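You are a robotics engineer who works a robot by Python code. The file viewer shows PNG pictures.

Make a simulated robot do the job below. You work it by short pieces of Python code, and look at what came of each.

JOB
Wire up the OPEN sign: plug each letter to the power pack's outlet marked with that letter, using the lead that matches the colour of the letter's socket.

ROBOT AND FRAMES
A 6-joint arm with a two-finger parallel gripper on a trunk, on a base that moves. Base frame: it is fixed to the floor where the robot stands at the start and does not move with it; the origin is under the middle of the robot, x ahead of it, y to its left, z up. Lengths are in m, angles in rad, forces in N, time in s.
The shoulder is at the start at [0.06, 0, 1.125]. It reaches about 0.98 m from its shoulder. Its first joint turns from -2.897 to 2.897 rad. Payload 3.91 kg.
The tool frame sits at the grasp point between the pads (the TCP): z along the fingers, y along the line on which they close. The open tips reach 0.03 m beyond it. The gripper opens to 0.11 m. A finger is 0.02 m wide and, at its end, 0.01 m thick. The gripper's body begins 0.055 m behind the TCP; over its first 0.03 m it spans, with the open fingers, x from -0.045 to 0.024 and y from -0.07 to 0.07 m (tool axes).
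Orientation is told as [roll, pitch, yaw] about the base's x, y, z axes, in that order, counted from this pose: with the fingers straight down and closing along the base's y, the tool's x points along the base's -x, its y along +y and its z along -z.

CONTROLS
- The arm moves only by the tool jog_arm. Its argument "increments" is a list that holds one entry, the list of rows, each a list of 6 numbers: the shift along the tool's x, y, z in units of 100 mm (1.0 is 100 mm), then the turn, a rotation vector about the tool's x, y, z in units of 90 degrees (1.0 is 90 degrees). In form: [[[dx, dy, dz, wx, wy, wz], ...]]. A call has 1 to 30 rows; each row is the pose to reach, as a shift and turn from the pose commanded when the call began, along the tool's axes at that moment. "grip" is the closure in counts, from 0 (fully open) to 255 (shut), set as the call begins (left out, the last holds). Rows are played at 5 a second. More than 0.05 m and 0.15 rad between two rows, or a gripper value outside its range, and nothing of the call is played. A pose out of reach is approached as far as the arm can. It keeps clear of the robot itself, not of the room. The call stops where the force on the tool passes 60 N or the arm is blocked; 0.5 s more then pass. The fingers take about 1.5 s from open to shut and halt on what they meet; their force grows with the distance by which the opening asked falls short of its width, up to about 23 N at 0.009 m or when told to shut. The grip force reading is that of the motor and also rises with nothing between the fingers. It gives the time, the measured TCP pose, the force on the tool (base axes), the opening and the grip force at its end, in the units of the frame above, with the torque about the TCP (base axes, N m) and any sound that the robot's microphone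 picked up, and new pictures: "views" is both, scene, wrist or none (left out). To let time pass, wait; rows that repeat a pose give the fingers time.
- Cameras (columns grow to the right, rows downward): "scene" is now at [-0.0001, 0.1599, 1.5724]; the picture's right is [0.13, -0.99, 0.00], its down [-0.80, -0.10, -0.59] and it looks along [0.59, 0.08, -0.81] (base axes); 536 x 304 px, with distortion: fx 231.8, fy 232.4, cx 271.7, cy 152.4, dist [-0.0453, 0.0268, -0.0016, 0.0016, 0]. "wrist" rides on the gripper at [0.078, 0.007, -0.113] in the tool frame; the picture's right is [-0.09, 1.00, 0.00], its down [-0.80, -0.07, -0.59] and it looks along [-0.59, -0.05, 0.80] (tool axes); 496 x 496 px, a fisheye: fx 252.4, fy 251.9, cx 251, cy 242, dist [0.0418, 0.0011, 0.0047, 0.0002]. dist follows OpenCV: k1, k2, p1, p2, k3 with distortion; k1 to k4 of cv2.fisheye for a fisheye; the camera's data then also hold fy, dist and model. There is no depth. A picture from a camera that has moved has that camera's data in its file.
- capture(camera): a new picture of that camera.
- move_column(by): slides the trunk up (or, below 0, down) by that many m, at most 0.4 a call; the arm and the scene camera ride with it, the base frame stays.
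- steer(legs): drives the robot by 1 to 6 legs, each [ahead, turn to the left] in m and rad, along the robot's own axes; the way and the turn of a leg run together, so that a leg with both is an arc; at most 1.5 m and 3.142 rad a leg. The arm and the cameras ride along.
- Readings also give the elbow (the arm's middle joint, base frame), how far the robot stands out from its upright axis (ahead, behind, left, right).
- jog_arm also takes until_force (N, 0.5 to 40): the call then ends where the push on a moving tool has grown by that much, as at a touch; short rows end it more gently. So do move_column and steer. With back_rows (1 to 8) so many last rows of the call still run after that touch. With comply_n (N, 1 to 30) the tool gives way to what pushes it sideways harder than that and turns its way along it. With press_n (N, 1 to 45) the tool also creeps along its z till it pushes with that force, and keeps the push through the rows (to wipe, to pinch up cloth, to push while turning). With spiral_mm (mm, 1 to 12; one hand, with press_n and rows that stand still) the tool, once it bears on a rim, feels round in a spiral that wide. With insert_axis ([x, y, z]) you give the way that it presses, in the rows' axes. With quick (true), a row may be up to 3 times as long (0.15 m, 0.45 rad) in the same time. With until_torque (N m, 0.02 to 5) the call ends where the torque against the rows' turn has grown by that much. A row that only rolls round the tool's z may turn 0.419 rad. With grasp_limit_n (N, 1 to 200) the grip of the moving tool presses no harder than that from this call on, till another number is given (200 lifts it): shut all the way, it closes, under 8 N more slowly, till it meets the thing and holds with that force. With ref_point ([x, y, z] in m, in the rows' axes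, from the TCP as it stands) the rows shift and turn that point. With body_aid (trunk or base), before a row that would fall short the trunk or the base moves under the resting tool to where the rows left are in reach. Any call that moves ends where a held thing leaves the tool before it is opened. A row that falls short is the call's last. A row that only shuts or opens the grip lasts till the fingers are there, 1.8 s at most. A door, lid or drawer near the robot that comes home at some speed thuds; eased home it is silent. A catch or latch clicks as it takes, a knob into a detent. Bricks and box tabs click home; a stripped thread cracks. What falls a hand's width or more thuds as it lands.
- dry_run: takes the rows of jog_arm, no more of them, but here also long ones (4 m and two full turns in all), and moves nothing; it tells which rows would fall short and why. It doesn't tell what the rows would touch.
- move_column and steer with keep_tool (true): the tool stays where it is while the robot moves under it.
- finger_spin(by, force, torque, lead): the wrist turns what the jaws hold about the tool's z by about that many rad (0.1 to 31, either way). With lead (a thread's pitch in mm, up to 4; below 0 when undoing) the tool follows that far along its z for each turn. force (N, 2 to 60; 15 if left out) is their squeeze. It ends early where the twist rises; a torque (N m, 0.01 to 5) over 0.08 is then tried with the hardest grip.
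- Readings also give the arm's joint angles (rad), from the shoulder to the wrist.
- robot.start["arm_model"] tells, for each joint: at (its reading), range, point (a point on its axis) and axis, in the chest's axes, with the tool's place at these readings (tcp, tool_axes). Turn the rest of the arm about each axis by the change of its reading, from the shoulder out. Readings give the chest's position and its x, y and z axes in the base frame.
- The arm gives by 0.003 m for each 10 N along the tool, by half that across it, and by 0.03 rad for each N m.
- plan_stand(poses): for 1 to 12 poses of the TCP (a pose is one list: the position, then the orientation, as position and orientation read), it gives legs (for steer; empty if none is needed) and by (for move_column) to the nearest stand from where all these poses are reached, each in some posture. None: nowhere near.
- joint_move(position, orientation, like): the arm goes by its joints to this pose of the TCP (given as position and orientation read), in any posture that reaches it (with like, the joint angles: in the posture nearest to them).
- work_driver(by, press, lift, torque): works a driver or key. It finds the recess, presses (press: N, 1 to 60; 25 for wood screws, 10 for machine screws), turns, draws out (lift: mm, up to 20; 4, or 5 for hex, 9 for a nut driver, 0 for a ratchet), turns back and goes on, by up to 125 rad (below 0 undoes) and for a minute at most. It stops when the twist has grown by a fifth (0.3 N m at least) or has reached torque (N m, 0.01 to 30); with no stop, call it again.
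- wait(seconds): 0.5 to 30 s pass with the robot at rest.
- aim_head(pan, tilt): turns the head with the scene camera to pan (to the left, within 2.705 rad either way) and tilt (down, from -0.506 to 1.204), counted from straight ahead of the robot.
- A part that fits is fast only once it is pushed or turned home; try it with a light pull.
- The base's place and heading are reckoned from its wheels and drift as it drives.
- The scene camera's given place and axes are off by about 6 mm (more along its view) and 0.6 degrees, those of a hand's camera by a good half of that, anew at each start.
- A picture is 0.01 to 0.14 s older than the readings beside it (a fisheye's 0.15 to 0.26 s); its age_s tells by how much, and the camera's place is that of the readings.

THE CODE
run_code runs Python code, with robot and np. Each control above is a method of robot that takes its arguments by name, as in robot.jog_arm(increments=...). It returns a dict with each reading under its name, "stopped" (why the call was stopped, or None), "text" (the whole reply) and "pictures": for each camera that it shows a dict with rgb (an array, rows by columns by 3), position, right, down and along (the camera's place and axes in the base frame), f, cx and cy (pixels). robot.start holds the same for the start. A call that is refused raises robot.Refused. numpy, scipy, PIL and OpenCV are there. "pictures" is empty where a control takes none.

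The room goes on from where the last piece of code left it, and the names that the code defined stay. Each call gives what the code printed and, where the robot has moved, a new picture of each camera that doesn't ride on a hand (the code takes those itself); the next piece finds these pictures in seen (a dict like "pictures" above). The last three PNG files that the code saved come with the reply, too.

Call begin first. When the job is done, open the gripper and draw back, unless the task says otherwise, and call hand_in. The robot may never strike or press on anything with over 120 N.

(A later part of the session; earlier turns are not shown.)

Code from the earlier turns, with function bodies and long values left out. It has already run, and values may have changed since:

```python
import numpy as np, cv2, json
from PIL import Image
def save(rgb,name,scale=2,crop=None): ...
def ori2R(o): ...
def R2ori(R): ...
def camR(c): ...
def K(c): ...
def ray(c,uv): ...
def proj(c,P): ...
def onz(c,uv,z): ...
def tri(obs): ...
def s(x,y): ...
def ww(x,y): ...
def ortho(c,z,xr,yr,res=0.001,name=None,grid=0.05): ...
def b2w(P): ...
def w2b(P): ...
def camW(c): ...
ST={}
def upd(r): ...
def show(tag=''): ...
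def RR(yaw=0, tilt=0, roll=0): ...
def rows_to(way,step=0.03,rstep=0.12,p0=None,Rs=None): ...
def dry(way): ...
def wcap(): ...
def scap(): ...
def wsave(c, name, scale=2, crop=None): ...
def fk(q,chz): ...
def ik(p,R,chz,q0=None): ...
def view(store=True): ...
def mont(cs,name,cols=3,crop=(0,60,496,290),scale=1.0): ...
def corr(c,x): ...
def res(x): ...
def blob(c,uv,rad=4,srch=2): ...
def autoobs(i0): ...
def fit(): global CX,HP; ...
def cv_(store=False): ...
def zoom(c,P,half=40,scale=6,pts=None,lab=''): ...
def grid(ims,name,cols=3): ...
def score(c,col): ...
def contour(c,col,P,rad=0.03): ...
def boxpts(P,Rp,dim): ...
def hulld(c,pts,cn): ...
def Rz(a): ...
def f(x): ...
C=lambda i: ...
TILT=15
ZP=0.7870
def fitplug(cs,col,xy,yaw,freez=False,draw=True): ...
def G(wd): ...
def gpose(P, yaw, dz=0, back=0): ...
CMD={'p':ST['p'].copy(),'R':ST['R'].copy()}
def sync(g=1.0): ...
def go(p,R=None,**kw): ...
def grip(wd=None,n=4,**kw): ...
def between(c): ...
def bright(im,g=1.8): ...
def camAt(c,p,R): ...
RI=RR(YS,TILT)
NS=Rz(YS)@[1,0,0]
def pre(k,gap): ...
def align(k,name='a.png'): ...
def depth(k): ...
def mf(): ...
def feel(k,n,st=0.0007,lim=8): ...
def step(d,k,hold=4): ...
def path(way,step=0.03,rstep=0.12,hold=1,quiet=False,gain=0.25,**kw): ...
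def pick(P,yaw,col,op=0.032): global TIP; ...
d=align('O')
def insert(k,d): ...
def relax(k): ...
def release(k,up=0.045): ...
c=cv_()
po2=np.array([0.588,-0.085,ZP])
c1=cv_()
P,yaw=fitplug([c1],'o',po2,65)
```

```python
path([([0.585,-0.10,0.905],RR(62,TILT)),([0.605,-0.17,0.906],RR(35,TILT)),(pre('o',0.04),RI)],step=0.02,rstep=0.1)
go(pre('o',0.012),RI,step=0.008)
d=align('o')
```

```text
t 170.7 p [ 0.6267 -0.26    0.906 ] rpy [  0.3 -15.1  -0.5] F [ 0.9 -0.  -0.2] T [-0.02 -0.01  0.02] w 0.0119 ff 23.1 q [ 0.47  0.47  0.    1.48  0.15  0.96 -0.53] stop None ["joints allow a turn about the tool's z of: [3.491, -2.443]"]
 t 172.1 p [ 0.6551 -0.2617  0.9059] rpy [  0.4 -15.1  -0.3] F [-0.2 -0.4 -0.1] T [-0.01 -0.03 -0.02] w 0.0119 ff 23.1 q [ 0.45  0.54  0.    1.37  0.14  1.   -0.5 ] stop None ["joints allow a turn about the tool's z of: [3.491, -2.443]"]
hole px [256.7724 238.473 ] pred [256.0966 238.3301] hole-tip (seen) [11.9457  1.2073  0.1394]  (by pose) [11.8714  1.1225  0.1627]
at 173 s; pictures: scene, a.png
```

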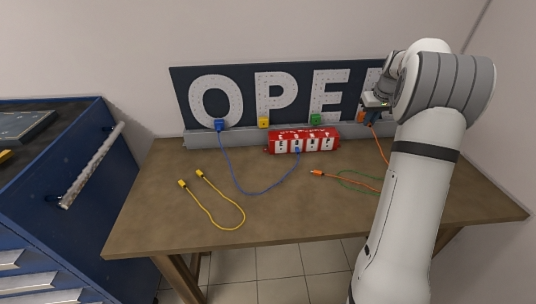

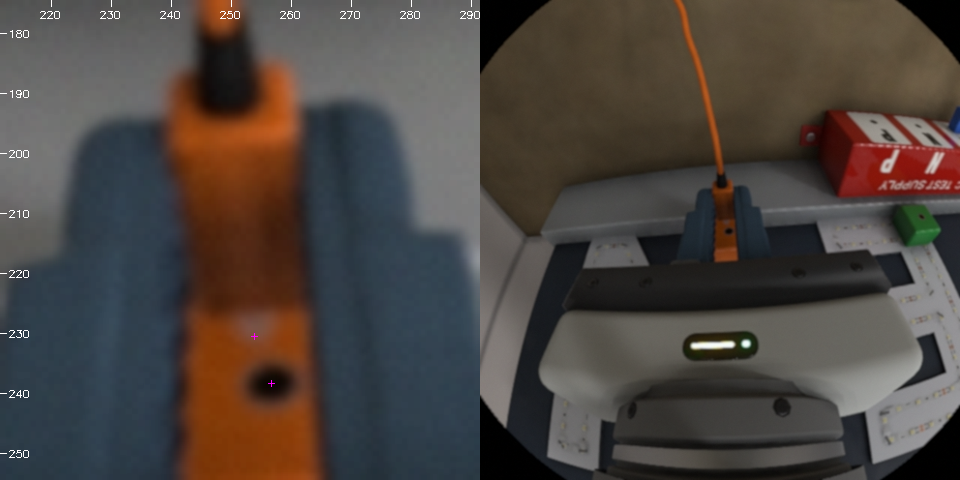

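```python
SN=[]
def insert(k,d,dz=0.0003):
    step(np.array([0,d[1],d[2]+dz])+NS*(d[0]-0.005),k,hold=2)
    adj=np.zeros(3); snap=False
    for i in range(24):
        F=step(NS*0.0012+adj,k,hold=3)
        if ST['r']['stopped']: return False
        snap|='snap' in ST['r']['text']
        dp=depth(k)
        adj=np.array([0,F[1],F[2]])*0.00012*(np.abs(F)>1.2)
        if dp<0.0 and -F[0]>11: print('blocked on the rim?'); return False
        if -F[0]>(14 if snap else 19): break
    SN.append((k,snap)); return snap
ok=insert('o',d); print(ok)
if ok:
    relax('o'); release('o',0.05)
    go([0.55,-0.27,0.96],RI)
    go([0.50,-0.25,0.96],RR(0,0))
    c=cv_(); wsave(c,'b.png',2.5,(0,0,496,300))
    ortho(c,0.783,(0.28,0.66),(-0.55,0.05),0.0006,'a.png',0.05);
```

```text
depth -5.3 cmd -5.0 F [-0.35 -0.18  0.  ]  []
depth -4.7 cmd -3.8 F [-0.14  0.16 -0.01]  []
depth -2.6 cmd -2.6 F [-0.48 -0.33  0.28]  []
depth -0.9 cmd -1.4 F [-1.08  0.14  1.05]  []
depth -0.8 cmd -0.2 F [-3.19 -1.44  0.62]  []
depth 0.9 cmd 1.0 F [-4.3   0.14  0.83]  []
depth 0.9 cmd 2.2 F [-5.07  0.52  0.27]  []
depth 1.5 cmd 3.4 F [-7.23 -1.2   0.26]  []
depth 1.2 cmd 4.6 F [-8.45 -1.44  0.42]  []
depth 2.2 cmd 5.8 F [-9.71 -0.56  0.11]  []
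depth 3.5 cmd 7.0 F [-9.53  1.02 -0.37]  []
depth 5.0 cmd 8.2 F [-9.19  1.08 -0.35]  ['heard: snap']
depth 5.8 cmd 9.4 F [-9.03  1.25  0.02]  []
depth 6.2 cmd 10.6 F [-10.61  -0.45   0.35]  []
depth 6.4 cmd 11.8 F [-14.18  -0.72   0.08]  []
True
depth 6.0 cmd 6.5 F [-1.54 -0.02 -0.08]  []
depth 6.0 cmd 6.0 F [-0.76  0.1   0.27]  []
 t 189.4 p [ 0.6731 -0.2603  0.9064] rpy [ -0.2 -15.   -0.2] F [ 0.   0.  -0.5] T [-0.   -0.02  0.02] w 0.0263 ff 0.1 q [ 0.43  0.58  0.    1.3   0.12  1.03 -0.48] stop None ['mean force: [-0.04, -0.04, 0.07]', "joints allow a turn about the tool's z of: [3.491, -2.443]"]
 t 191.2 p [ 0.6645 -0.2591  0.9547] rpy [ -0.2 -15.   -0.3] F [-1.1 -0.5  0.4] T [-0.02  0.    0.  ] w 0.0263 ff 0.1 q [ 0.44  0.54  0.    1.23  0.12  1.13 -0.47] stop None ["joints allow a turn about the tool's z of: [3.491, -2.443]"]
 t 192.5 p [ 0.5515 -0.2697  0.9603] rpy [ -0.2 -15.1  -0.2] F [ 0.5 -0.1  0.2] T [-0.03  0.01 -0.04] w 0.0263 ff 0.1 q [ 0.55  0.28  0.    1.61  0.16  1.02 -0.61] stop None ["joints allow a turn about the tool's z of: [3.491, -2.269]"]
 t 193.6 p [ 0.4996 -0.2499  0.9607] rpy [0.1 0.2 0.2] F [ 0.8 -0.3  0.7] T [-0.03  0.04  0.01] w 0.0263 ff 0.2 q [ 0.51  0.26  0.    1.62  0.    1.26 -0.52] stop None ["joints allow a turn about the tool's z of: [3.491, -2.443]"]
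at 194 s; pictures: scene, b.png, a.png
```

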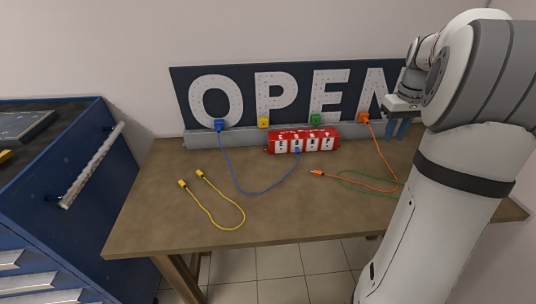

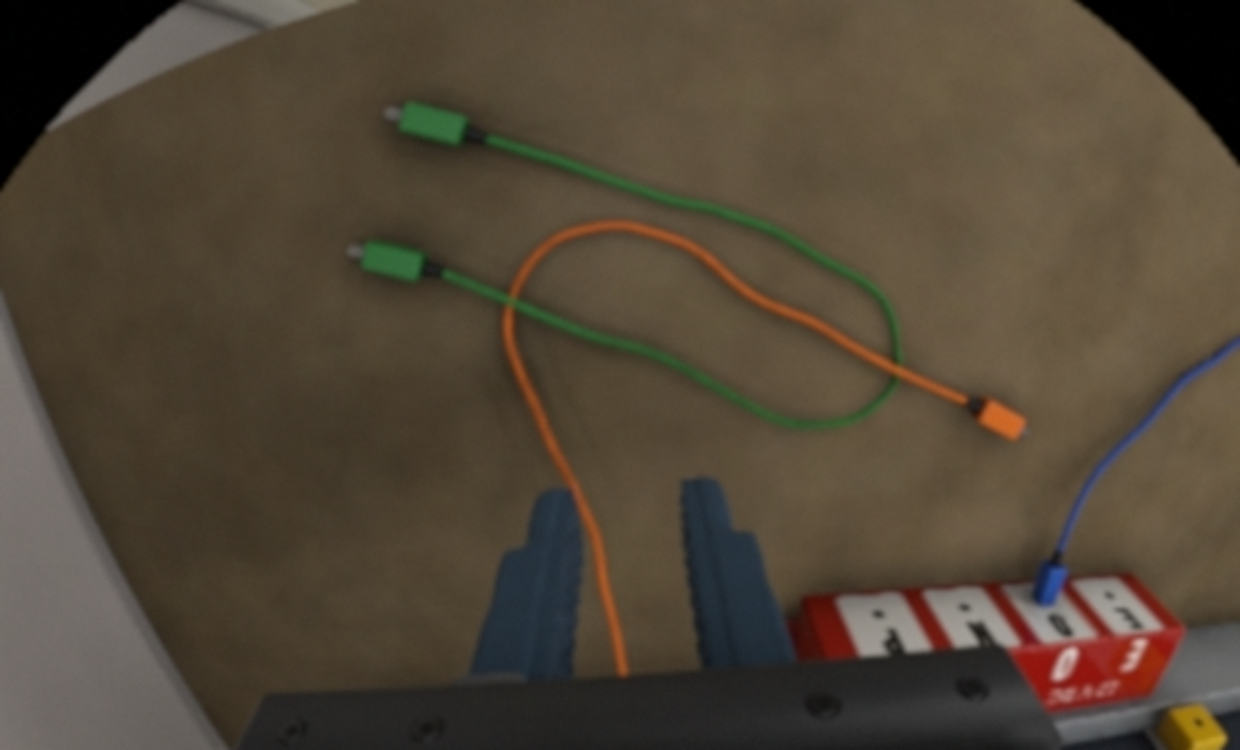

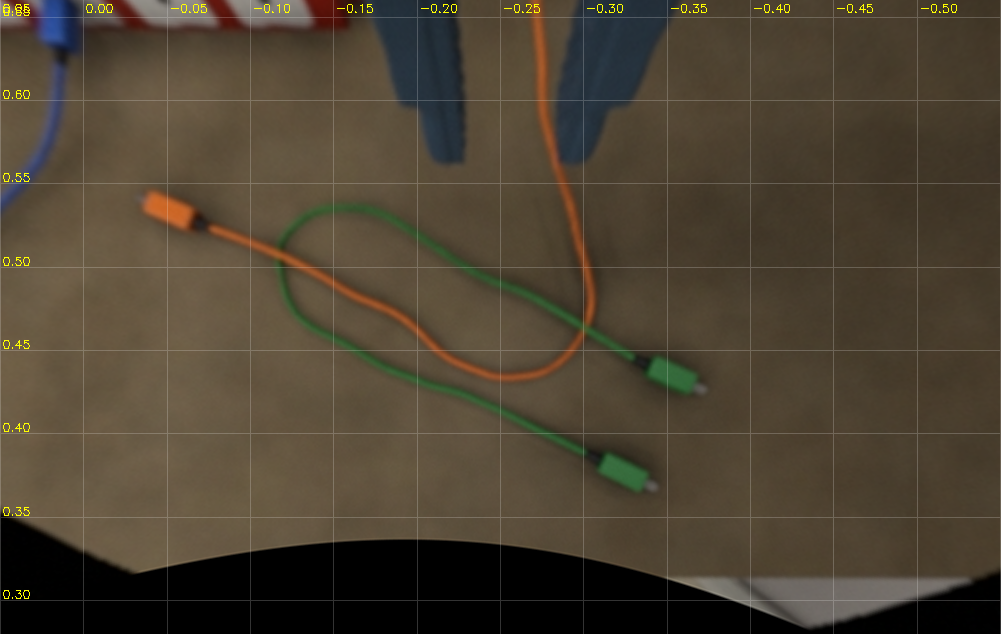

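```python
po1=np.array([0.5307,-0.0545,ZP])
path([([0.52,-0.12,0.93],RR(35,10)),gpose(po1,67,0.06,-0.02)],grip=G(0.04))
c1=cv_(); P,yaw=fitplug([c1],'o',po1,67)
ok=pick(P,yaw,'o')
```

```text
t 196.8 p [ 0.5346 -0.0441  0.8743] rpy [ -0.1 -15.1  66.7] F [ 1.9 -0.7 -0.5] T [-0.01  0.   -0.04] w 0.0399 ff 0.0 q [ 0.2   0.24  0.    1.92  0.32  0.95 -1.55] stop None ["joints allow a turn about the tool's z of: [4.538, -1.396]"]
plug o [ 0.5307 -0.0533  0.787 ] yaw 66.8 grow 0.0003 rms 1.27
plug o [ 0.5308 -0.0538  0.787 ] yaw 70.8 grow -0.0010 rms 1.42
 t 201.6 p [ 0.5276 -0.0606  0.8136] rpy [  0.1 -15.1  68.6] F [-0.9 -0.4 -0.5] T [-0.01 -0.    0.01] w 0.032 ff 0.0 q [ 0.24  0.32  0.    1.99  0.36  0.83 -1.68] stop None ["joints allow a turn about the tool's z of: [4.712, -1.222]"]
 t 203.9 p [ 0.5276 -0.0606  0.8135] rpy [  0.1 -15.   68.6] F [-0.9 -0.1 -0.3] T [0.03 0.01 0.03] w 0.0121 ff 23.0 q [ 0.24  0.32  0.    1.99  0.36  0.83 -1.68] stop None ['mean force: [0.1, -0.06, 0.14]', "joints allow a turn about the tool's z of: [4.712, -1.222]"]
TIP [ 0.0272 -0.0002 -0.0265]
 t 205.6 p [ 0.5289 -0.0618  0.8425] rpy [  0.1 -15.   68.6] F [ 0.1  0.4 -1.2] T [-0.01  0.    0.  ] w 0.0121 ff 23.2 q [ 0.24  0.28  0.    1.96  0.34  0.9  -1.65] stop None ["joints allow a turn about the tool's z of: [4.538, -1.222]"]
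at 206 s; pictures: scene, a.png
```

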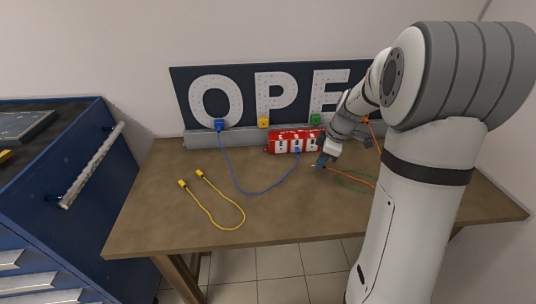

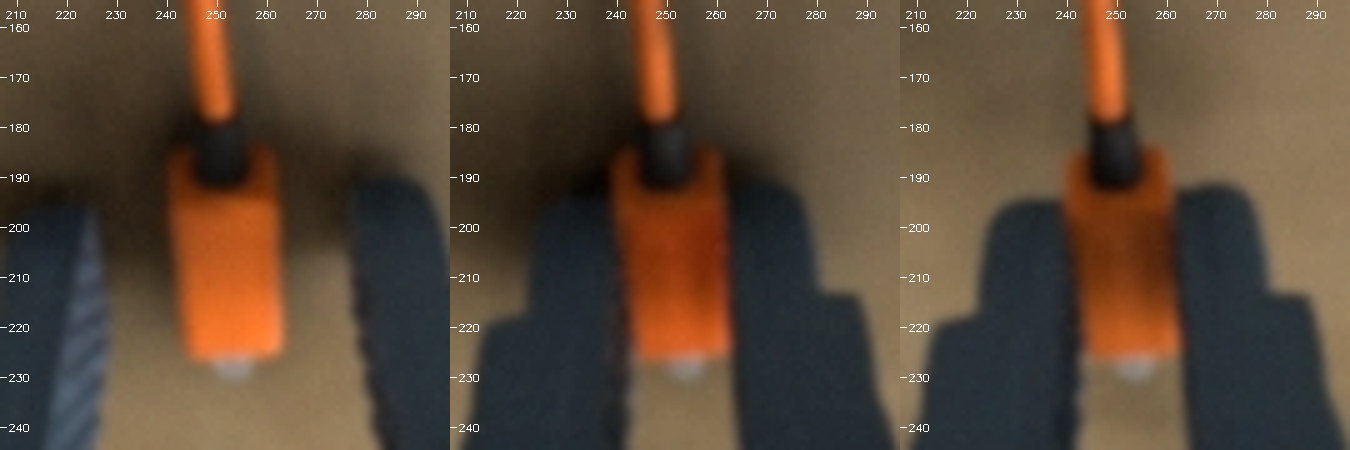

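```python
path([([0.52,-0.06,0.87],RR(70,TILT)),([0.425,-0.05,0.86],RR(88,TILT)),([0.425,-0.05,0.825],None)],step=0.02)
go([0.425,-0.05,0.8137],None,step=0.003,until_force=3)
grip(0.035,3)
go([0.425,-0.05,0.93],None,step=0.02)
pg1=np.array([0.434,-0.353,ZP])
path([([0.46,-0.15,0.95],RR(0,5)),([0.45,-0.30,0.94],RR(-80,10)),gpose(pg1,-113,0.06,-0.02)],grip=G(0.04))
c1=cv_(); P,yaw=fitplug([c1],'g',pg1,-113); wsave(c1,'b.png',2,(0,0,496,300))
```

```text
t 208.6 p [ 0.4249 -0.0514  0.8265] rpy [  0.  -15.2  88.4] F [-0.5 -0.4 -1.5] T [ 0.03  0.04 -0.01] w 0.0121 ff 22.6 q [ 0.27  0.13  0.    2.23  0.33  0.88 -2.04] stop None ["joints allow a turn about the tool's z of: [5.061, -0.873]"]
 t 209.8 p [ 0.4248 -0.0505  0.8126] rpy [  0.1 -15.2  88.4] F [0.2 0.6 0. ] T [0.03 0.03 0.01] w 0.0121 ff 23.7 q [ 0.27  0.15  0.    2.24  0.34  0.85 -2.06] stop None ["joints allow a turn about the tool's z of: [5.061, -0.873]"]
 t 211.1 p [ 0.4248 -0.0505  0.8124] rpy [  0.1 -15.2  88.4] F [ 0.1  0.  -0.3] T [-0.   -0.01 -0.01] w 0.0347 ff 0.0 q [ 0.27  0.15  0.    2.24  0.34  0.85 -2.06] stop None ['mean force: [-0.02, 0.12, 0.02]', "joints allow a turn about the tool's z of: [5.061, -0.873]"]
 t 212.8 p [ 0.4248 -0.0497  0.93  ] rpy [  0.1 -15.2  88.4] F [-0.1 -0.   0.8] T [ 0.    0.07 -0.02] w 0.0347 ff 0.0 q [ 0.27 -0.02  0.    2.07  0.28  1.17 -1.93] stop None ["joints allow a turn about the tool's z of: [4.887, -1.047]"]
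 t 219.6 p [ 0.4284 -0.3633  0.8739] rpy [   0.1  -15.4 -113. ] F [0.5 0.9 0.7] T [-0.03 -0.02  0.03] w 0.0399 ff 0.1 q [ 0.67  0.32  0.    1.8  -0.31  0.96  1.47] stop None ['mean force: [-0.31, 0.39, -0.46]', "joints allow a turn about the tool's z of: [1.396, -4.363]"]
plug g [ 0.4325 -0.3517  0.787 ] yaw -115.0 grow 0.0000 rms 0.85
at 220 s; pictures: scene, a.png, b.png
```

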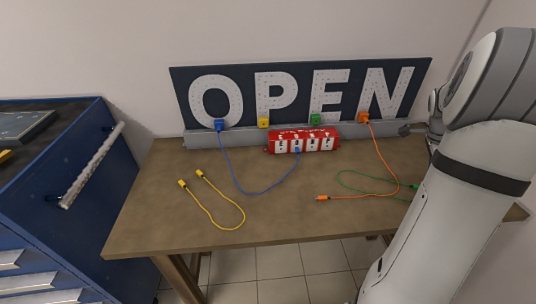

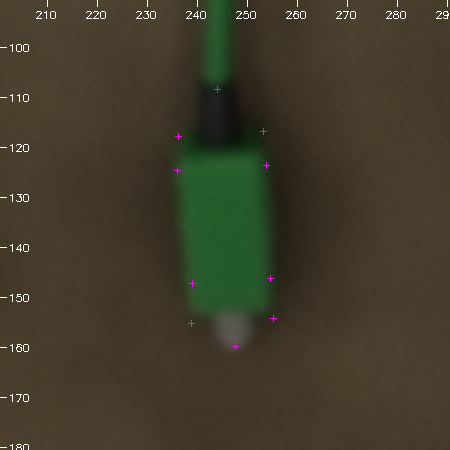

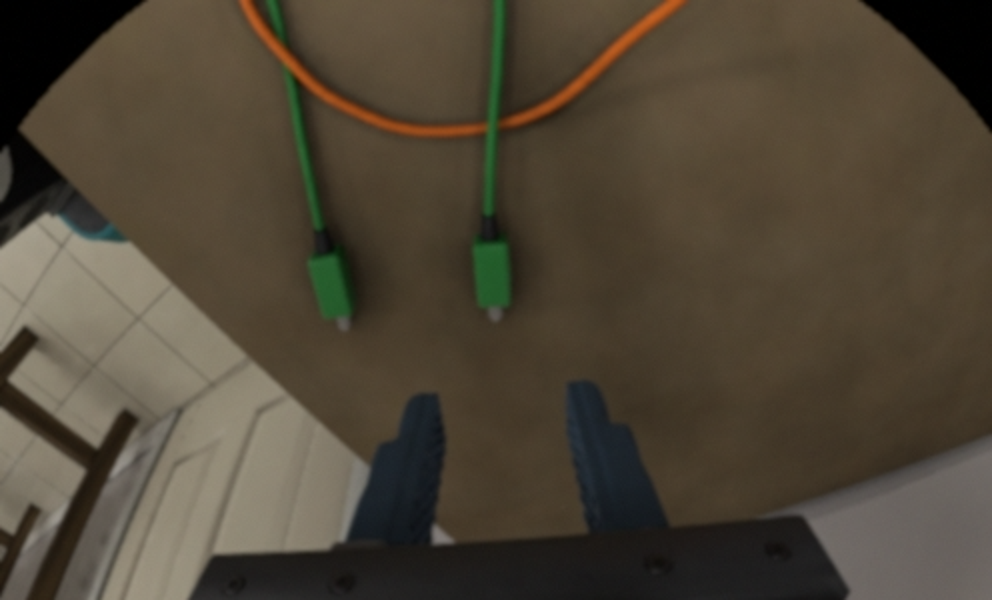

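```python
ok=pick(P,yaw,'g')
```

```text
plug g [ 0.4321 -0.3555  0.787 ] yaw -112.1 grow -0.0008 rms 1.75
 t 224.2 p [ 0.4355 -0.347   0.8135] rpy [  -0.1  -14.9 -113.9] F [-0.3  0.6 -0.6] T [-0.01  0.   -0.05] w 0.0319 ff 0.0 q [ 0.64  0.39  0.    1.88 -0.34  0.84  1.57] stop None ["joints allow a turn about the tool's z of: [1.396, -4.538]"]
 t 226.3 p [ 0.4354 -0.347   0.8135] rpy [  -0.1  -14.9 -114. ] F [ 0.  -0.1  0.1] T [0.01 0.02 0.02] w 0.012 ff 23.0 q [ 0.64  0.39  0.    1.88 -0.34  0.84  1.57] stop None ['mean force: [0.02, -0.19, 0.23]', "joints allow a turn about the tool's z of: [1.396, -4.538]"]
TIP [ 0.0272 -0.0002 -0.0265]
 t 228.3 p [ 0.436  -0.3454  0.845 ] rpy [  -0.1  -14.9 -114. ] F [-0.8  0.8  0.7] T [-0.01 -0.03  0.03] w 0.012 ff 23.2 q [ 0.64  0.35  0.    1.85 -0.32  0.92  1.54] stop None ["joints allow a turn about the tool's z of: [1.396, -4.538]"]
at 229 s; pictures: scene, a.png
```

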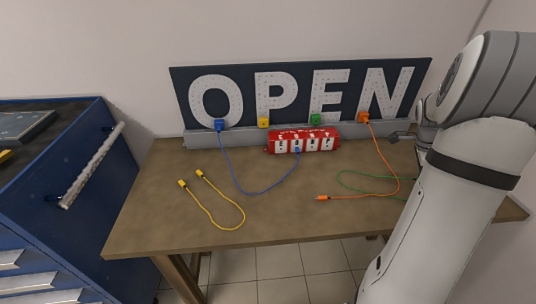

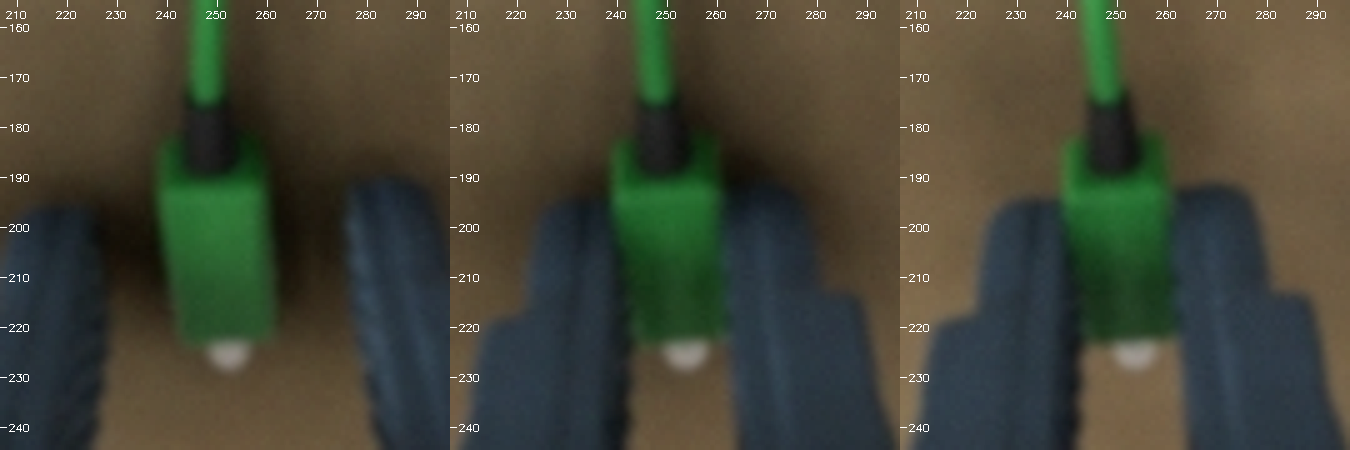

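```python
yw=np.degrees(R2ori(CMD['R'])[2]); q=CMD['p'].copy(); q[2]=0.8133
go(q+[0,0,0.006],None,step=0.01,quiet=True); go(q,None,step=0.003,until_force=3)
grip(0.028,3,quiet=True)
go(CMD['p']-Rz(yw)@[0.0045,0,0],None,quiet=True)
c3=cv_(); zs=[ST['p'][2]]; grip(None,4); zs+=[ST['p'][2],CMD['p'][2]]
c4=cv_(); go(CMD['p']+[0,0,0.03],step=0.01); c5=cv_()
TIP=np.array([0.0297,-0.0002,ZP-np.mean(zs)]); print(TIP)
grid([bright(zoom(x,np.array([252,200]),45,5),1.6) for x in(c3,c4,c5)],'a.png',3)
```

```text
t 230.6 p [ 0.4347 -0.3454  0.8142] rpy [  -0.1  -14.9 -114. ] F [ 0.3 -0.1  0.4] T [-0.02  0.   -0.04] w 0.012 ff 23.3 q [ 0.64  0.39  0.    1.88 -0.34  0.84  1.57] stop None ["joints allow a turn about the tool's z of: [1.396, -4.538]"]
 t 234.6 p [ 0.4366 -0.3414  0.8138] rpy [  -0.1  -14.9 -114. ] F [0.  0.1 0.3] T [ 0.03  0.01 -0.03] w 0.0121 ff 23.0 q [ 0.63  0.39  0.    1.88 -0.34  0.84  1.58] stop None ['mean force: [-0.14, -0.04, 0.07]', "joints allow a turn about the tool's z of: [1.396, -4.538]"]
 t 236.3 p [ 0.4371 -0.3413  0.8432] rpy [  -0.1  -14.9 -114. ] F [ 0.1  0.2 -0.5] T [-0.01 -0.   -0.02] w 0.0121 ff 23.0 q [ 0.63  0.35  0.    1.85 -0.32  0.91  1.55] stop None ["joints allow a turn about the tool's z of: [1.396, -4.538]"]
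[ 0.0297 -0.0002 -0.0269]
at 237 s; pictures: scene, a.png
```

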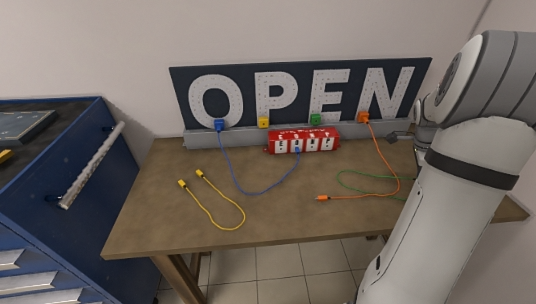

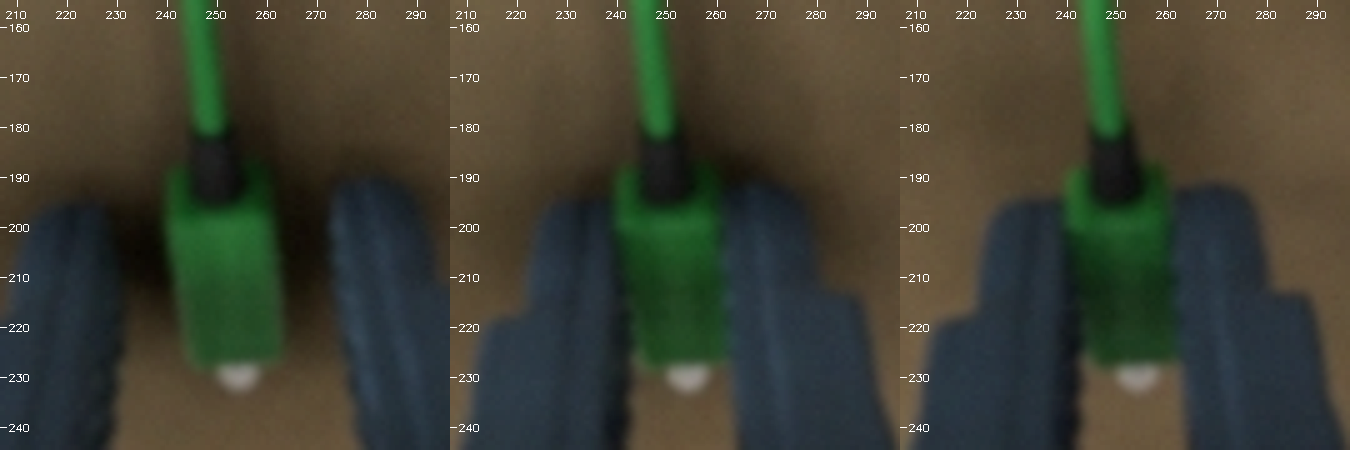

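```python
path([([0.445,-0.33,0.91],RR(-108,TILT)),([0.50,-0.30,0.94],RR(-78,TILT)),([0.565,-0.22,0.95],RR(-40,TILT))],step=0.02,rstep=0.1)
s1=scap()
path([([0.59,-0.10,0.95],RR(0,TILT)),([0.58,0.03,0.92],RR(15,TILT))],step=0.015,rstep=0.1)
s2=scap(); c=cv_()
Image.fromarray(np.vstack([np.array(Image.fromarray(x['rgb']).crop((160,70,460,250)).resize((900,540),Image.BICUBIC)) for x in(s1,s2)])).save('a.png'); wsave(c,'b.png',2,(0,0,496,300))
```

```text
 t 240.7 p [ 0.5658 -0.2201  0.9496] rpy [ -0.2 -15.2 -39.4] F [-0.3 -1.  -0.2] T [ 0.02 -0.    0.05] w 0.0121 ff 23.0 q [ 0.38  0.26  0.    1.68 -0.1   0.96  0.36] stop None ["joints allow a turn about the tool's z of: [2.618, -3.316]"]
 t 244.7 p [0.5767 0.0304 0.9204] rpy [  0.  -15.1  15.2] F [0.1 0.5 0.3] T [0.   0.   0.01] w 0.0121 ff 23.1 q [-0.04  0.2   0.    1.83  0.08  0.85 -0.27] stop None ["joints allow a turn about the tool's z of: [3.142, -2.618]"]
at 245 s; pictures: scene, a.png, b.png
```

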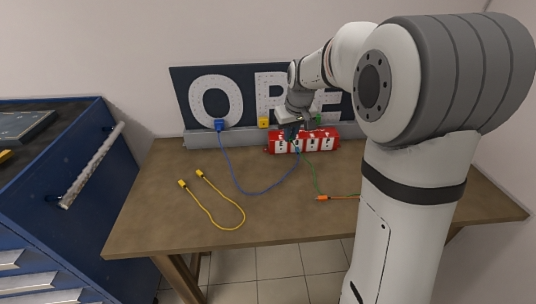

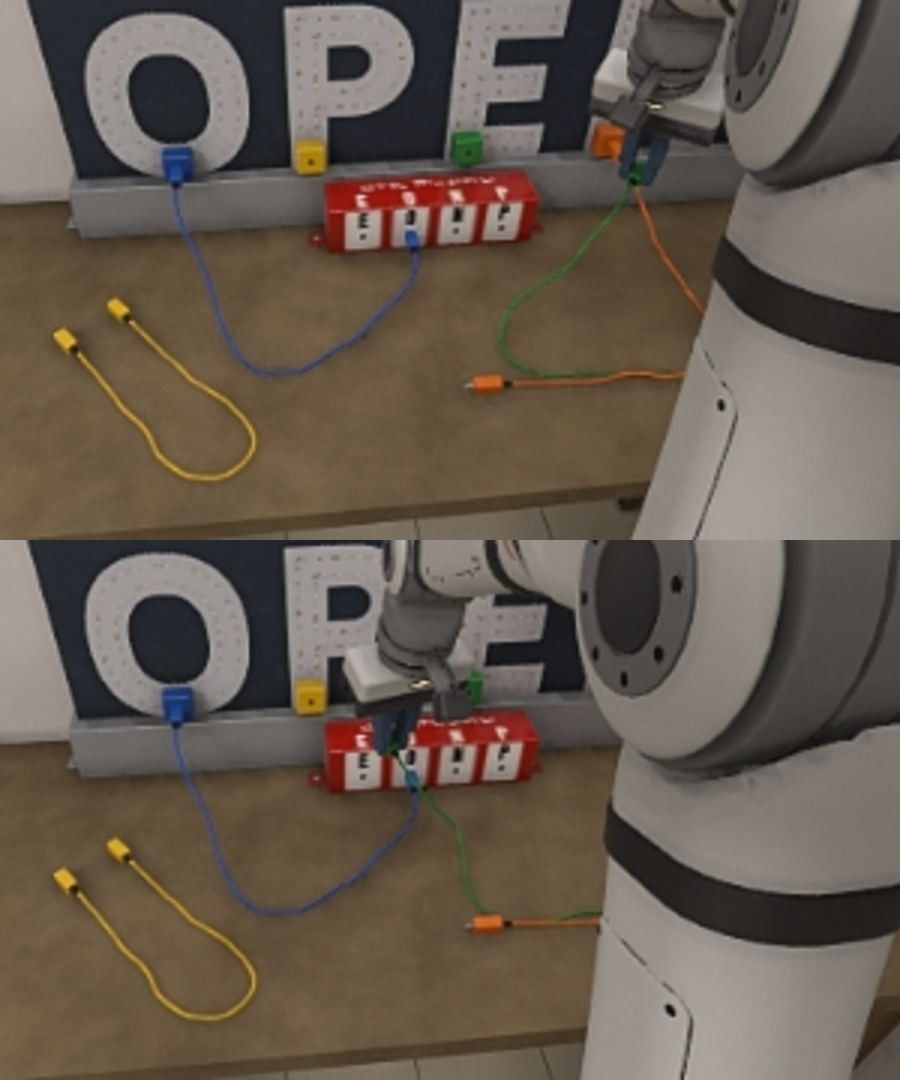

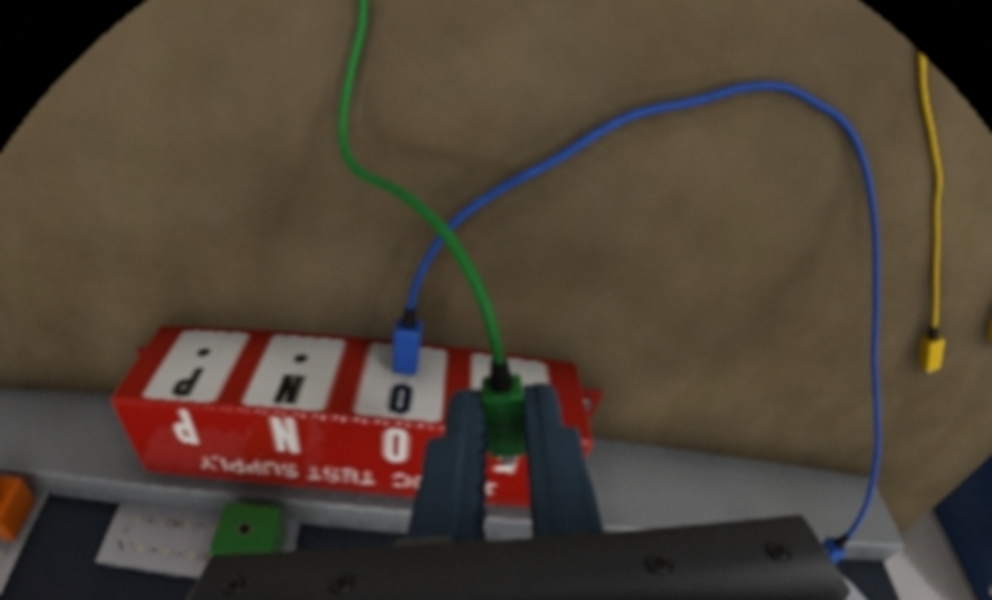

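```python
path([(pre('E',0.022)+[0,0,0.04],RR(5,TILT)),(pre('E',0.02),RI)],step=0.015,rstep=0.1)
go(pre('E',0.012),RI,step=0.008)
d=align('E')
```

```text
t 247.0 p [0.5921 0.0503 0.832 ] rpy [ -0.1 -14.8  -0.3] F [ 0.7 -0.   0.9] T [ 0.03 -0.01  0.  ] w 0.0121 ff 23.0 q [-0.11  0.34  0.    1.9  -0.05  0.64  0.15] stop None ["joints allow a turn about the tool's z of: [2.793, -3.142]"]
 t 247.8 p [0.6017 0.0515 0.8326] rpy [ -0.2 -14.8  -0.2] F [ 0.4 -0.2 -0.5] T [ 0.    0.01 -0.02] w 0.0121 ff 23.2 q [-0.11  0.36  0.    1.87 -0.05  0.65  0.15] stop None ["joints allow a turn about the tool's z of: [2.793, -3.142]"]
hole px [254.46   238.7929] pred [254.9048 239.7156] hole-tip (seen) [11.8448 -0.7284 -0.5836]  (by pose) [11.6505 -1.3675 -0.328 ]
at 248 s; pictures: scene, a.png
```

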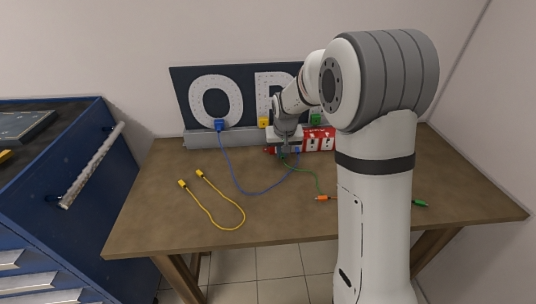

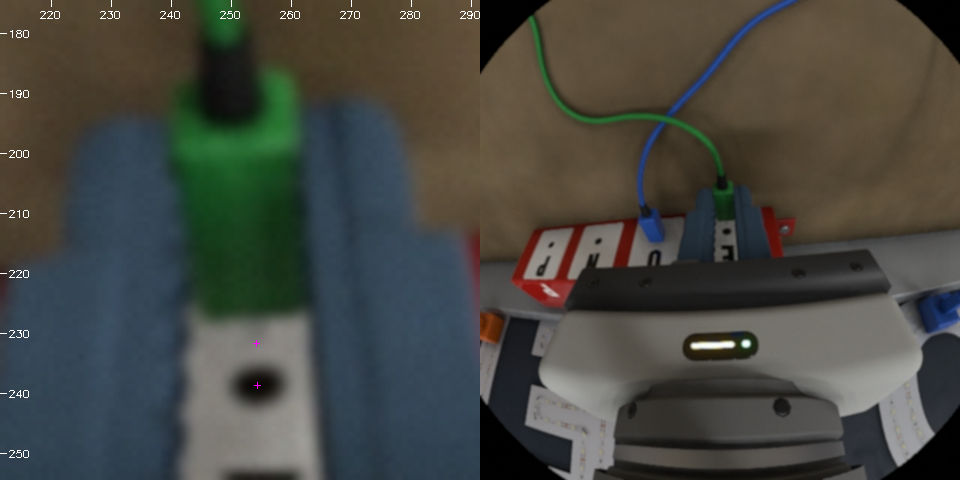

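```python
ok=insert('E',d,0.0002); print(ok)
if ok:
    step(NS*0.001,'E')
    relax('E'); release('E',0.07)
    po1=np.array([0.425,-0.042,ZP])
    path([([0.52,0.0,0.92],RR(40,TILT)),gpose(po1,88,0.065,-0.02)],grip=G(0.04))
    c1=cv_(); P,yaw=fitplug([c1],'o',po1,88); wsave(c1,'b.png',2,(0,0,496,300))
```

```text
depth -5.6 cmd -5.0 F [ 0.01 -0.68  0.05]  []
depth -4.5 cmd -3.8 F [ 0.37 -0.09  0.04]  []
depth -3.0 cmd -2.6 F [-0.3   0.64  0.68]  []
depth -2.0 cmd -1.4 F [-1.3  -0.09  0.56]  []
depth -1.2 cmd -0.2 F [-2.16  3.04  0.38]  []
depth 0.3 cmd 1.0 F [-3.62  0.71  0.69]  []
depth 0.6 cmd 2.2 F [-4.98  0.61  0.73]  []
depth 1.3 cmd 3.4 F [-6.33  0.82  0.55]  []
depth 3.1 cmd 4.6 F [-8.96  0.75  0.47]  []
depth 3.5 cmd 5.8 F [-10.31  -1.37   2.27]  []
depth 2.7 cmd 7.0 F [-11.97   1.44   0.78]  []
depth 4.6 cmd 8.2 F [-8.85 -0.8  -0.04]  []
depth 7.2 cmd 9.4 F [-9.08 -1.13  0.72]  ['heard: snap']
depth 7.5 cmd 10.6 F [-10.43  -1.53   0.88]  []
depth 7.5 cmd 11.8 F [-13.69   1.32   0.59]  []
depth 7.6 cmd 13.0 F [-16.33   1.98   0.97]  []
True
depth 7.7 cmd 14.0 F [-19.09  -0.52   1.16]  []
depth 7.3 cmd 6.9 F [-2.63  0.5  -0.52]  []
depth 7.2 cmd 6.0 F [-0.56 -0.06 -0.18]  []
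 t 267.5 p [0.6204 0.0502 0.8318] rpy [  0.1 -15.4  -0.2] F [-0.2 -0.1  0.5] T [-0.   -0.01  0.03] w 0.0258 ff 0.0 q [-0.1   0.39  0.    1.82 -0.04  0.67  0.14] stop None ['mean force: [-0.03, 0.09, 0.12]', "joints allow a turn about the tool's z of: [2.793, -3.142]"]
 t 269.5 p [0.6116 0.0504 0.9023] rpy [  0.1 -15.4  -0.2] F [1.  0.5 0.3] T [ 0.01  0.02 -0.01] w 0.0258 ff 0.1 q [-0.11  0.3   0.    1.75 -0.04  0.83  0.13] stop None ["joints allow a turn about the tool's z of: [2.793, -3.142]"]
 t 272.4 p [ 0.4262 -0.0315  0.8786] rpy [  0.1 -15.2  88.1] F [ 0.4 -0.5  0.2] T [-0.   -0.01 -0.02] w 0.0401 ff 0.0 q [ 0.22  0.03  0.    2.17  0.31  1.01 -1.94] stop None ["joints allow a turn about the tool's z of: [4.887, -1.047]"]
plug o [ 0.426  -0.0427  0.787 ] yaw 89.9 grow -0.0001 rms 1.14
at 273 s; pictures: scene, a.png, b.png
```

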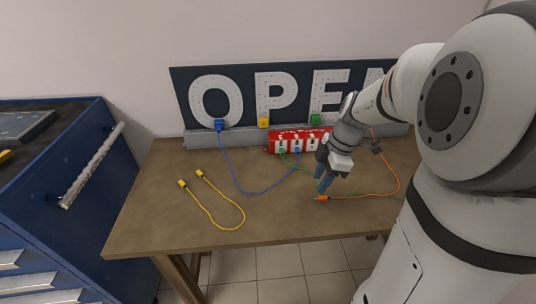

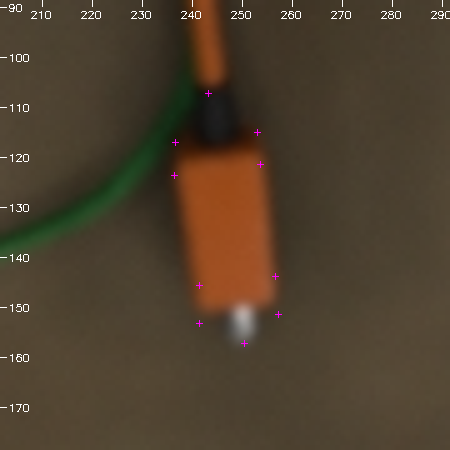

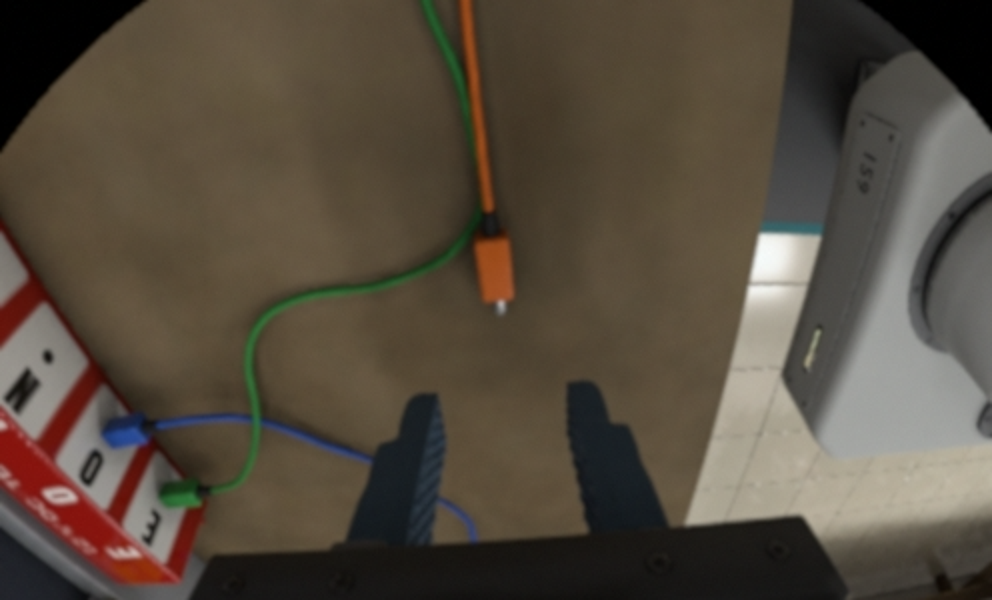

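```python
go(*gpose(P,yaw,0.015,-0.026),grip=G(0.03),step=0.012,quiet=True)
r=go(*gpose(P,yaw,0.0,-0.026),step=0.003,until_force=3)
ca=cv_()
if not r['stopped']:
    r=go(*gpose(P,yaw,0.0,0.010),step=0.004,until_force=3)
    cb=cv_()
    r=go(*gpose(P,yaw,0.0,0.001),step=0.004,until_force=3)
    cc=cv_()
    grid([bright(zoom(x,np.array([252,190]),56,4),1.6) for x in(ca,cb,cc)],'a.png',3)
```

```text
t 275.9 p [ 0.4257 -0.0249  0.8139] rpy [ -0.  -15.1  89.8] F [ 0.2 -0.1  0.6] T [ 0.03  0.03 -0.01] w 0.0298 ff 0.2 q [ 0.2   0.14  0.    2.25  0.35  0.83 -2.02] stop None ["joints allow a turn about the tool's z of: [4.887, -0.873]"]
 t 279.0 p [ 0.427  -0.062   0.8127] rpy [ -0.  -15.1  89.8] F [0.4 0.  0.5] T [ 0.01 -0.    0.  ] w 0.0298 ff 0.0 q [ 0.3   0.16  0.    2.23  0.34  0.86 -2.1 ] stop None ["joints allow a turn about the tool's z of: [5.061, -0.873]"]
 t 280.6 p [ 0.4265 -0.0524  0.8132] rpy [ -0.1 -15.1  89.9] F [-0.2 -0.1  0.4] T [ 0.   -0.04 -0.01] w 0.0298 ff 0.2 q [ 0.27  0.16  0.    2.24  0.34  0.85 -2.08] stop None ["joints allow a turn about the tool's z of: [5.061, -0.873]"]
at 281 s; pictures: scene, a.png
```

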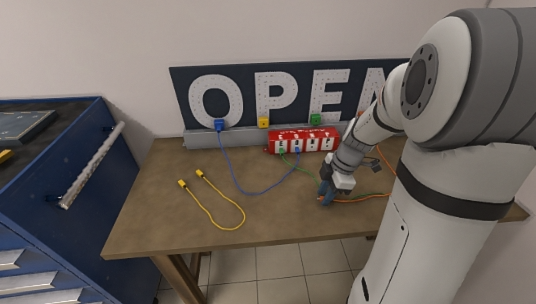

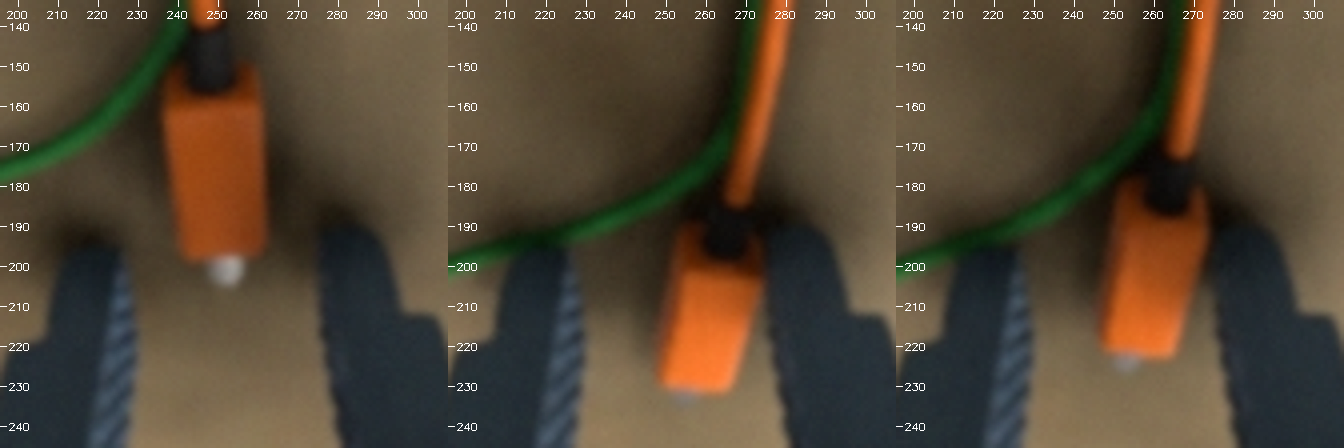

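```python
P,yaw=fitplug([cc],'o',onz(cc,(260,203),ZP),77,draw=False)
go(*gpose(P,yaw,0.0,0.0035),step=0.003,rstep=0.05,until_force=3)
c3=cv_(); P,yaw=fitplug([c3],'o',P,yaw,draw=False)
Image.fromarray(bright(zoom(c3,np.array([252,200]),45,5),1.6)).save('a.png')
```

```text
plug o [ 0.4204 -0.0478  0.787 ] yaw 74.5 grow -0.0015 rms 1.35
 t 282.7 p [ 0.4181 -0.0588  0.8128] rpy [ -0.2 -14.8  74.8] F [-0.3  0.4 -0.4] T [-0.01 -0.02  0.03] w 0.0298 ff 0.3 q [ 0.3   0.11  0.    2.3   0.37  0.78 -1.88] stop None ["joints allow a turn about the tool's z of: [4.887, -1.047]"]
plug o [ 0.4194 -0.0503  0.787 ] yaw 90.3 grow -0.0014 rms 1.48
at 283 s; pictures: scene, a.png
```

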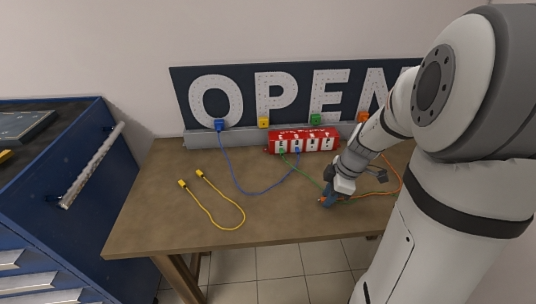

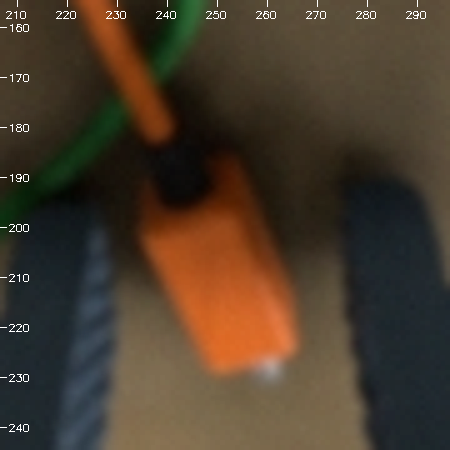

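```python
go(*gpose(P,87,0.0,0.001),step=0.003,rstep=0.05,until_force=3)
c3=cv_(); P,yaw=fitplug([c3],'o',P,yaw,draw=False)
zs=[ST['p'][2]]; grip(None,4); zs+=[ST['p'][2],CMD['p'][2]]
c4=cv_(); go(CMD['p']+[0,0,0.03],step=0.01); c5=cv_()
TIP=np.array([0.0285,-0.0002,ZP-np.mean(zs)]); print(TIP)
grid([bright(zoom(x,np.array([252,200]),45,5),1.6) for x in(c3,c4,c5)],'a.png',3)
```

```text
t 284.6 p [ 0.4181 -0.0596  0.8129] rpy [ -0.1 -14.8  87. ] F [ 0.8 -0.4 -0.1] T [-0.   -0.01  0.  ] w 0.0298 ff 0.0 q [ 0.3   0.14  0.    2.26  0.34  0.84 -2.06] stop None ["joints allow a turn about the tool's z of: [5.061, -0.873]"]
plug o [ 0.4189 -0.0479  0.787 ] yaw 91.4 grow -0.0014 rms 1.67
 t 286.7 p [ 0.4194 -0.059   0.8141] rpy [ -0.1 -14.8  87. ] F [ 0.7 -0.5  0.6] T [ 0.    0.02 -0.02] w 0.0118 ff 23.2 q [ 0.3   0.14  0.    2.26  0.34  0.84 -2.06] stop None ['mean force: [0.18, 0.24, 0.31]', "joints allow a turn about the tool's z of: [5.061, -0.873]"]
 t 288.4 p [ 0.417  -0.0595  0.843 ] rpy [ -0.1 -14.8  87. ] F [-0.3 -0.1 -0.7] T [-0.02 -0.02  0.02] w 0.0118 ff 23.1 q [ 0.3   0.08  0.    2.22  0.32  0.92 -2.03] stop None ["joints allow a turn about the tool's z of: [4.887, -0.873]"]
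[ 0.0285 -0.0002 -0.0264]
at 289 s; pictures: scene, a.png
```

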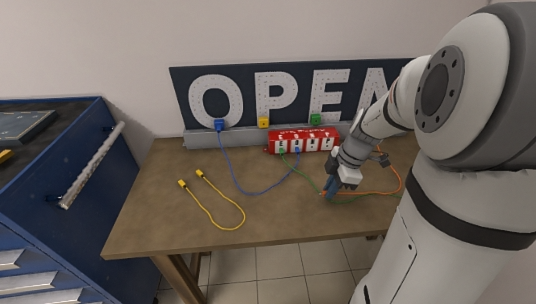

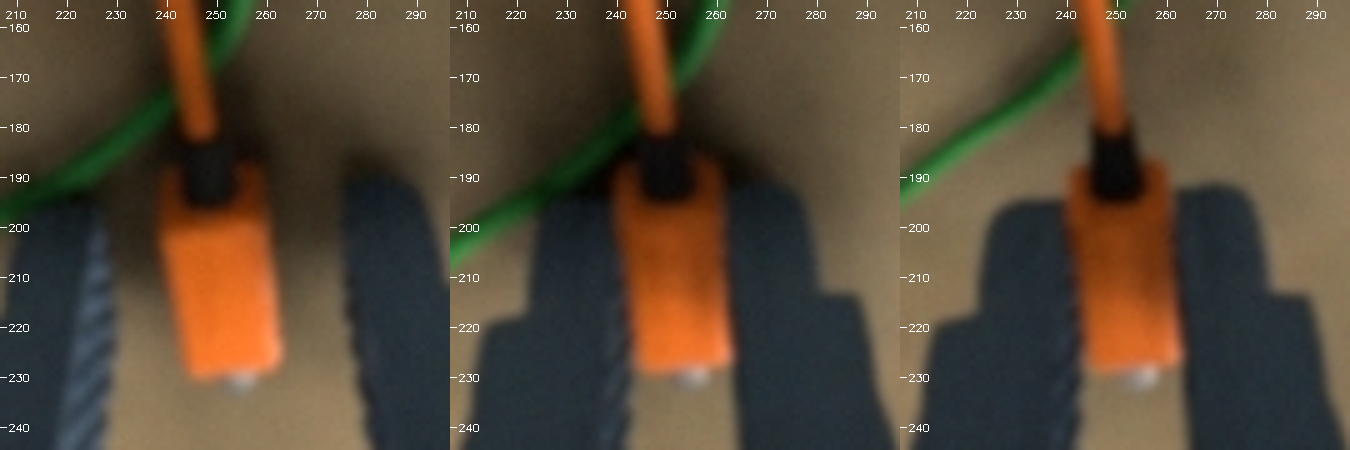

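```python
TIP[0]=0.0296
path([([0.43,-0.06,0.89],RR(82,TILT)),([0.53,-0.07,0.89],RR(35,TILT)),(pre('N',0.022)+[0,0,0.04],RR(3,TILT)),(pre('N',0.02),RI)],step=0.018,rstep=0.1)
go(pre('N',0.012),RI,step=0.008)
d=align('N')
```

```text
t 293.6 p [ 0.5935 -0.0619  0.8313] rpy [  0.3 -15.1  -0.2] F [-0.3  0.3 -0.6] T [ 0.03 -0.01  0.01] w 0.0118 ff 22.6 q [ 0.13  0.34  0.    1.9   0.06  0.64 -0.17] stop None ["joints allow a turn about the tool's z of: [3.142, -2.793]"]
 t 294.3 p [ 0.5999 -0.0623  0.8314] rpy [  0.3 -15.1  -0.2] F [-0.1 -0.6 -0.1] T [-0.03  0.01 -0.02] w 0.0118 ff 22.8 q [ 0.12  0.36  0.    1.88  0.06  0.65 -0.16] stop None ["joints allow a turn about the tool's z of: [3.142, -2.793]"]
hole px [256.0109 240.673 ] pred [256.5991 240.9567] hole-tip (seen) [12.1735  0.4507  0.8081]  (by pose) [12.7421  0.2103  0.6728]
at 295 s; pictures: scene, a.png
```

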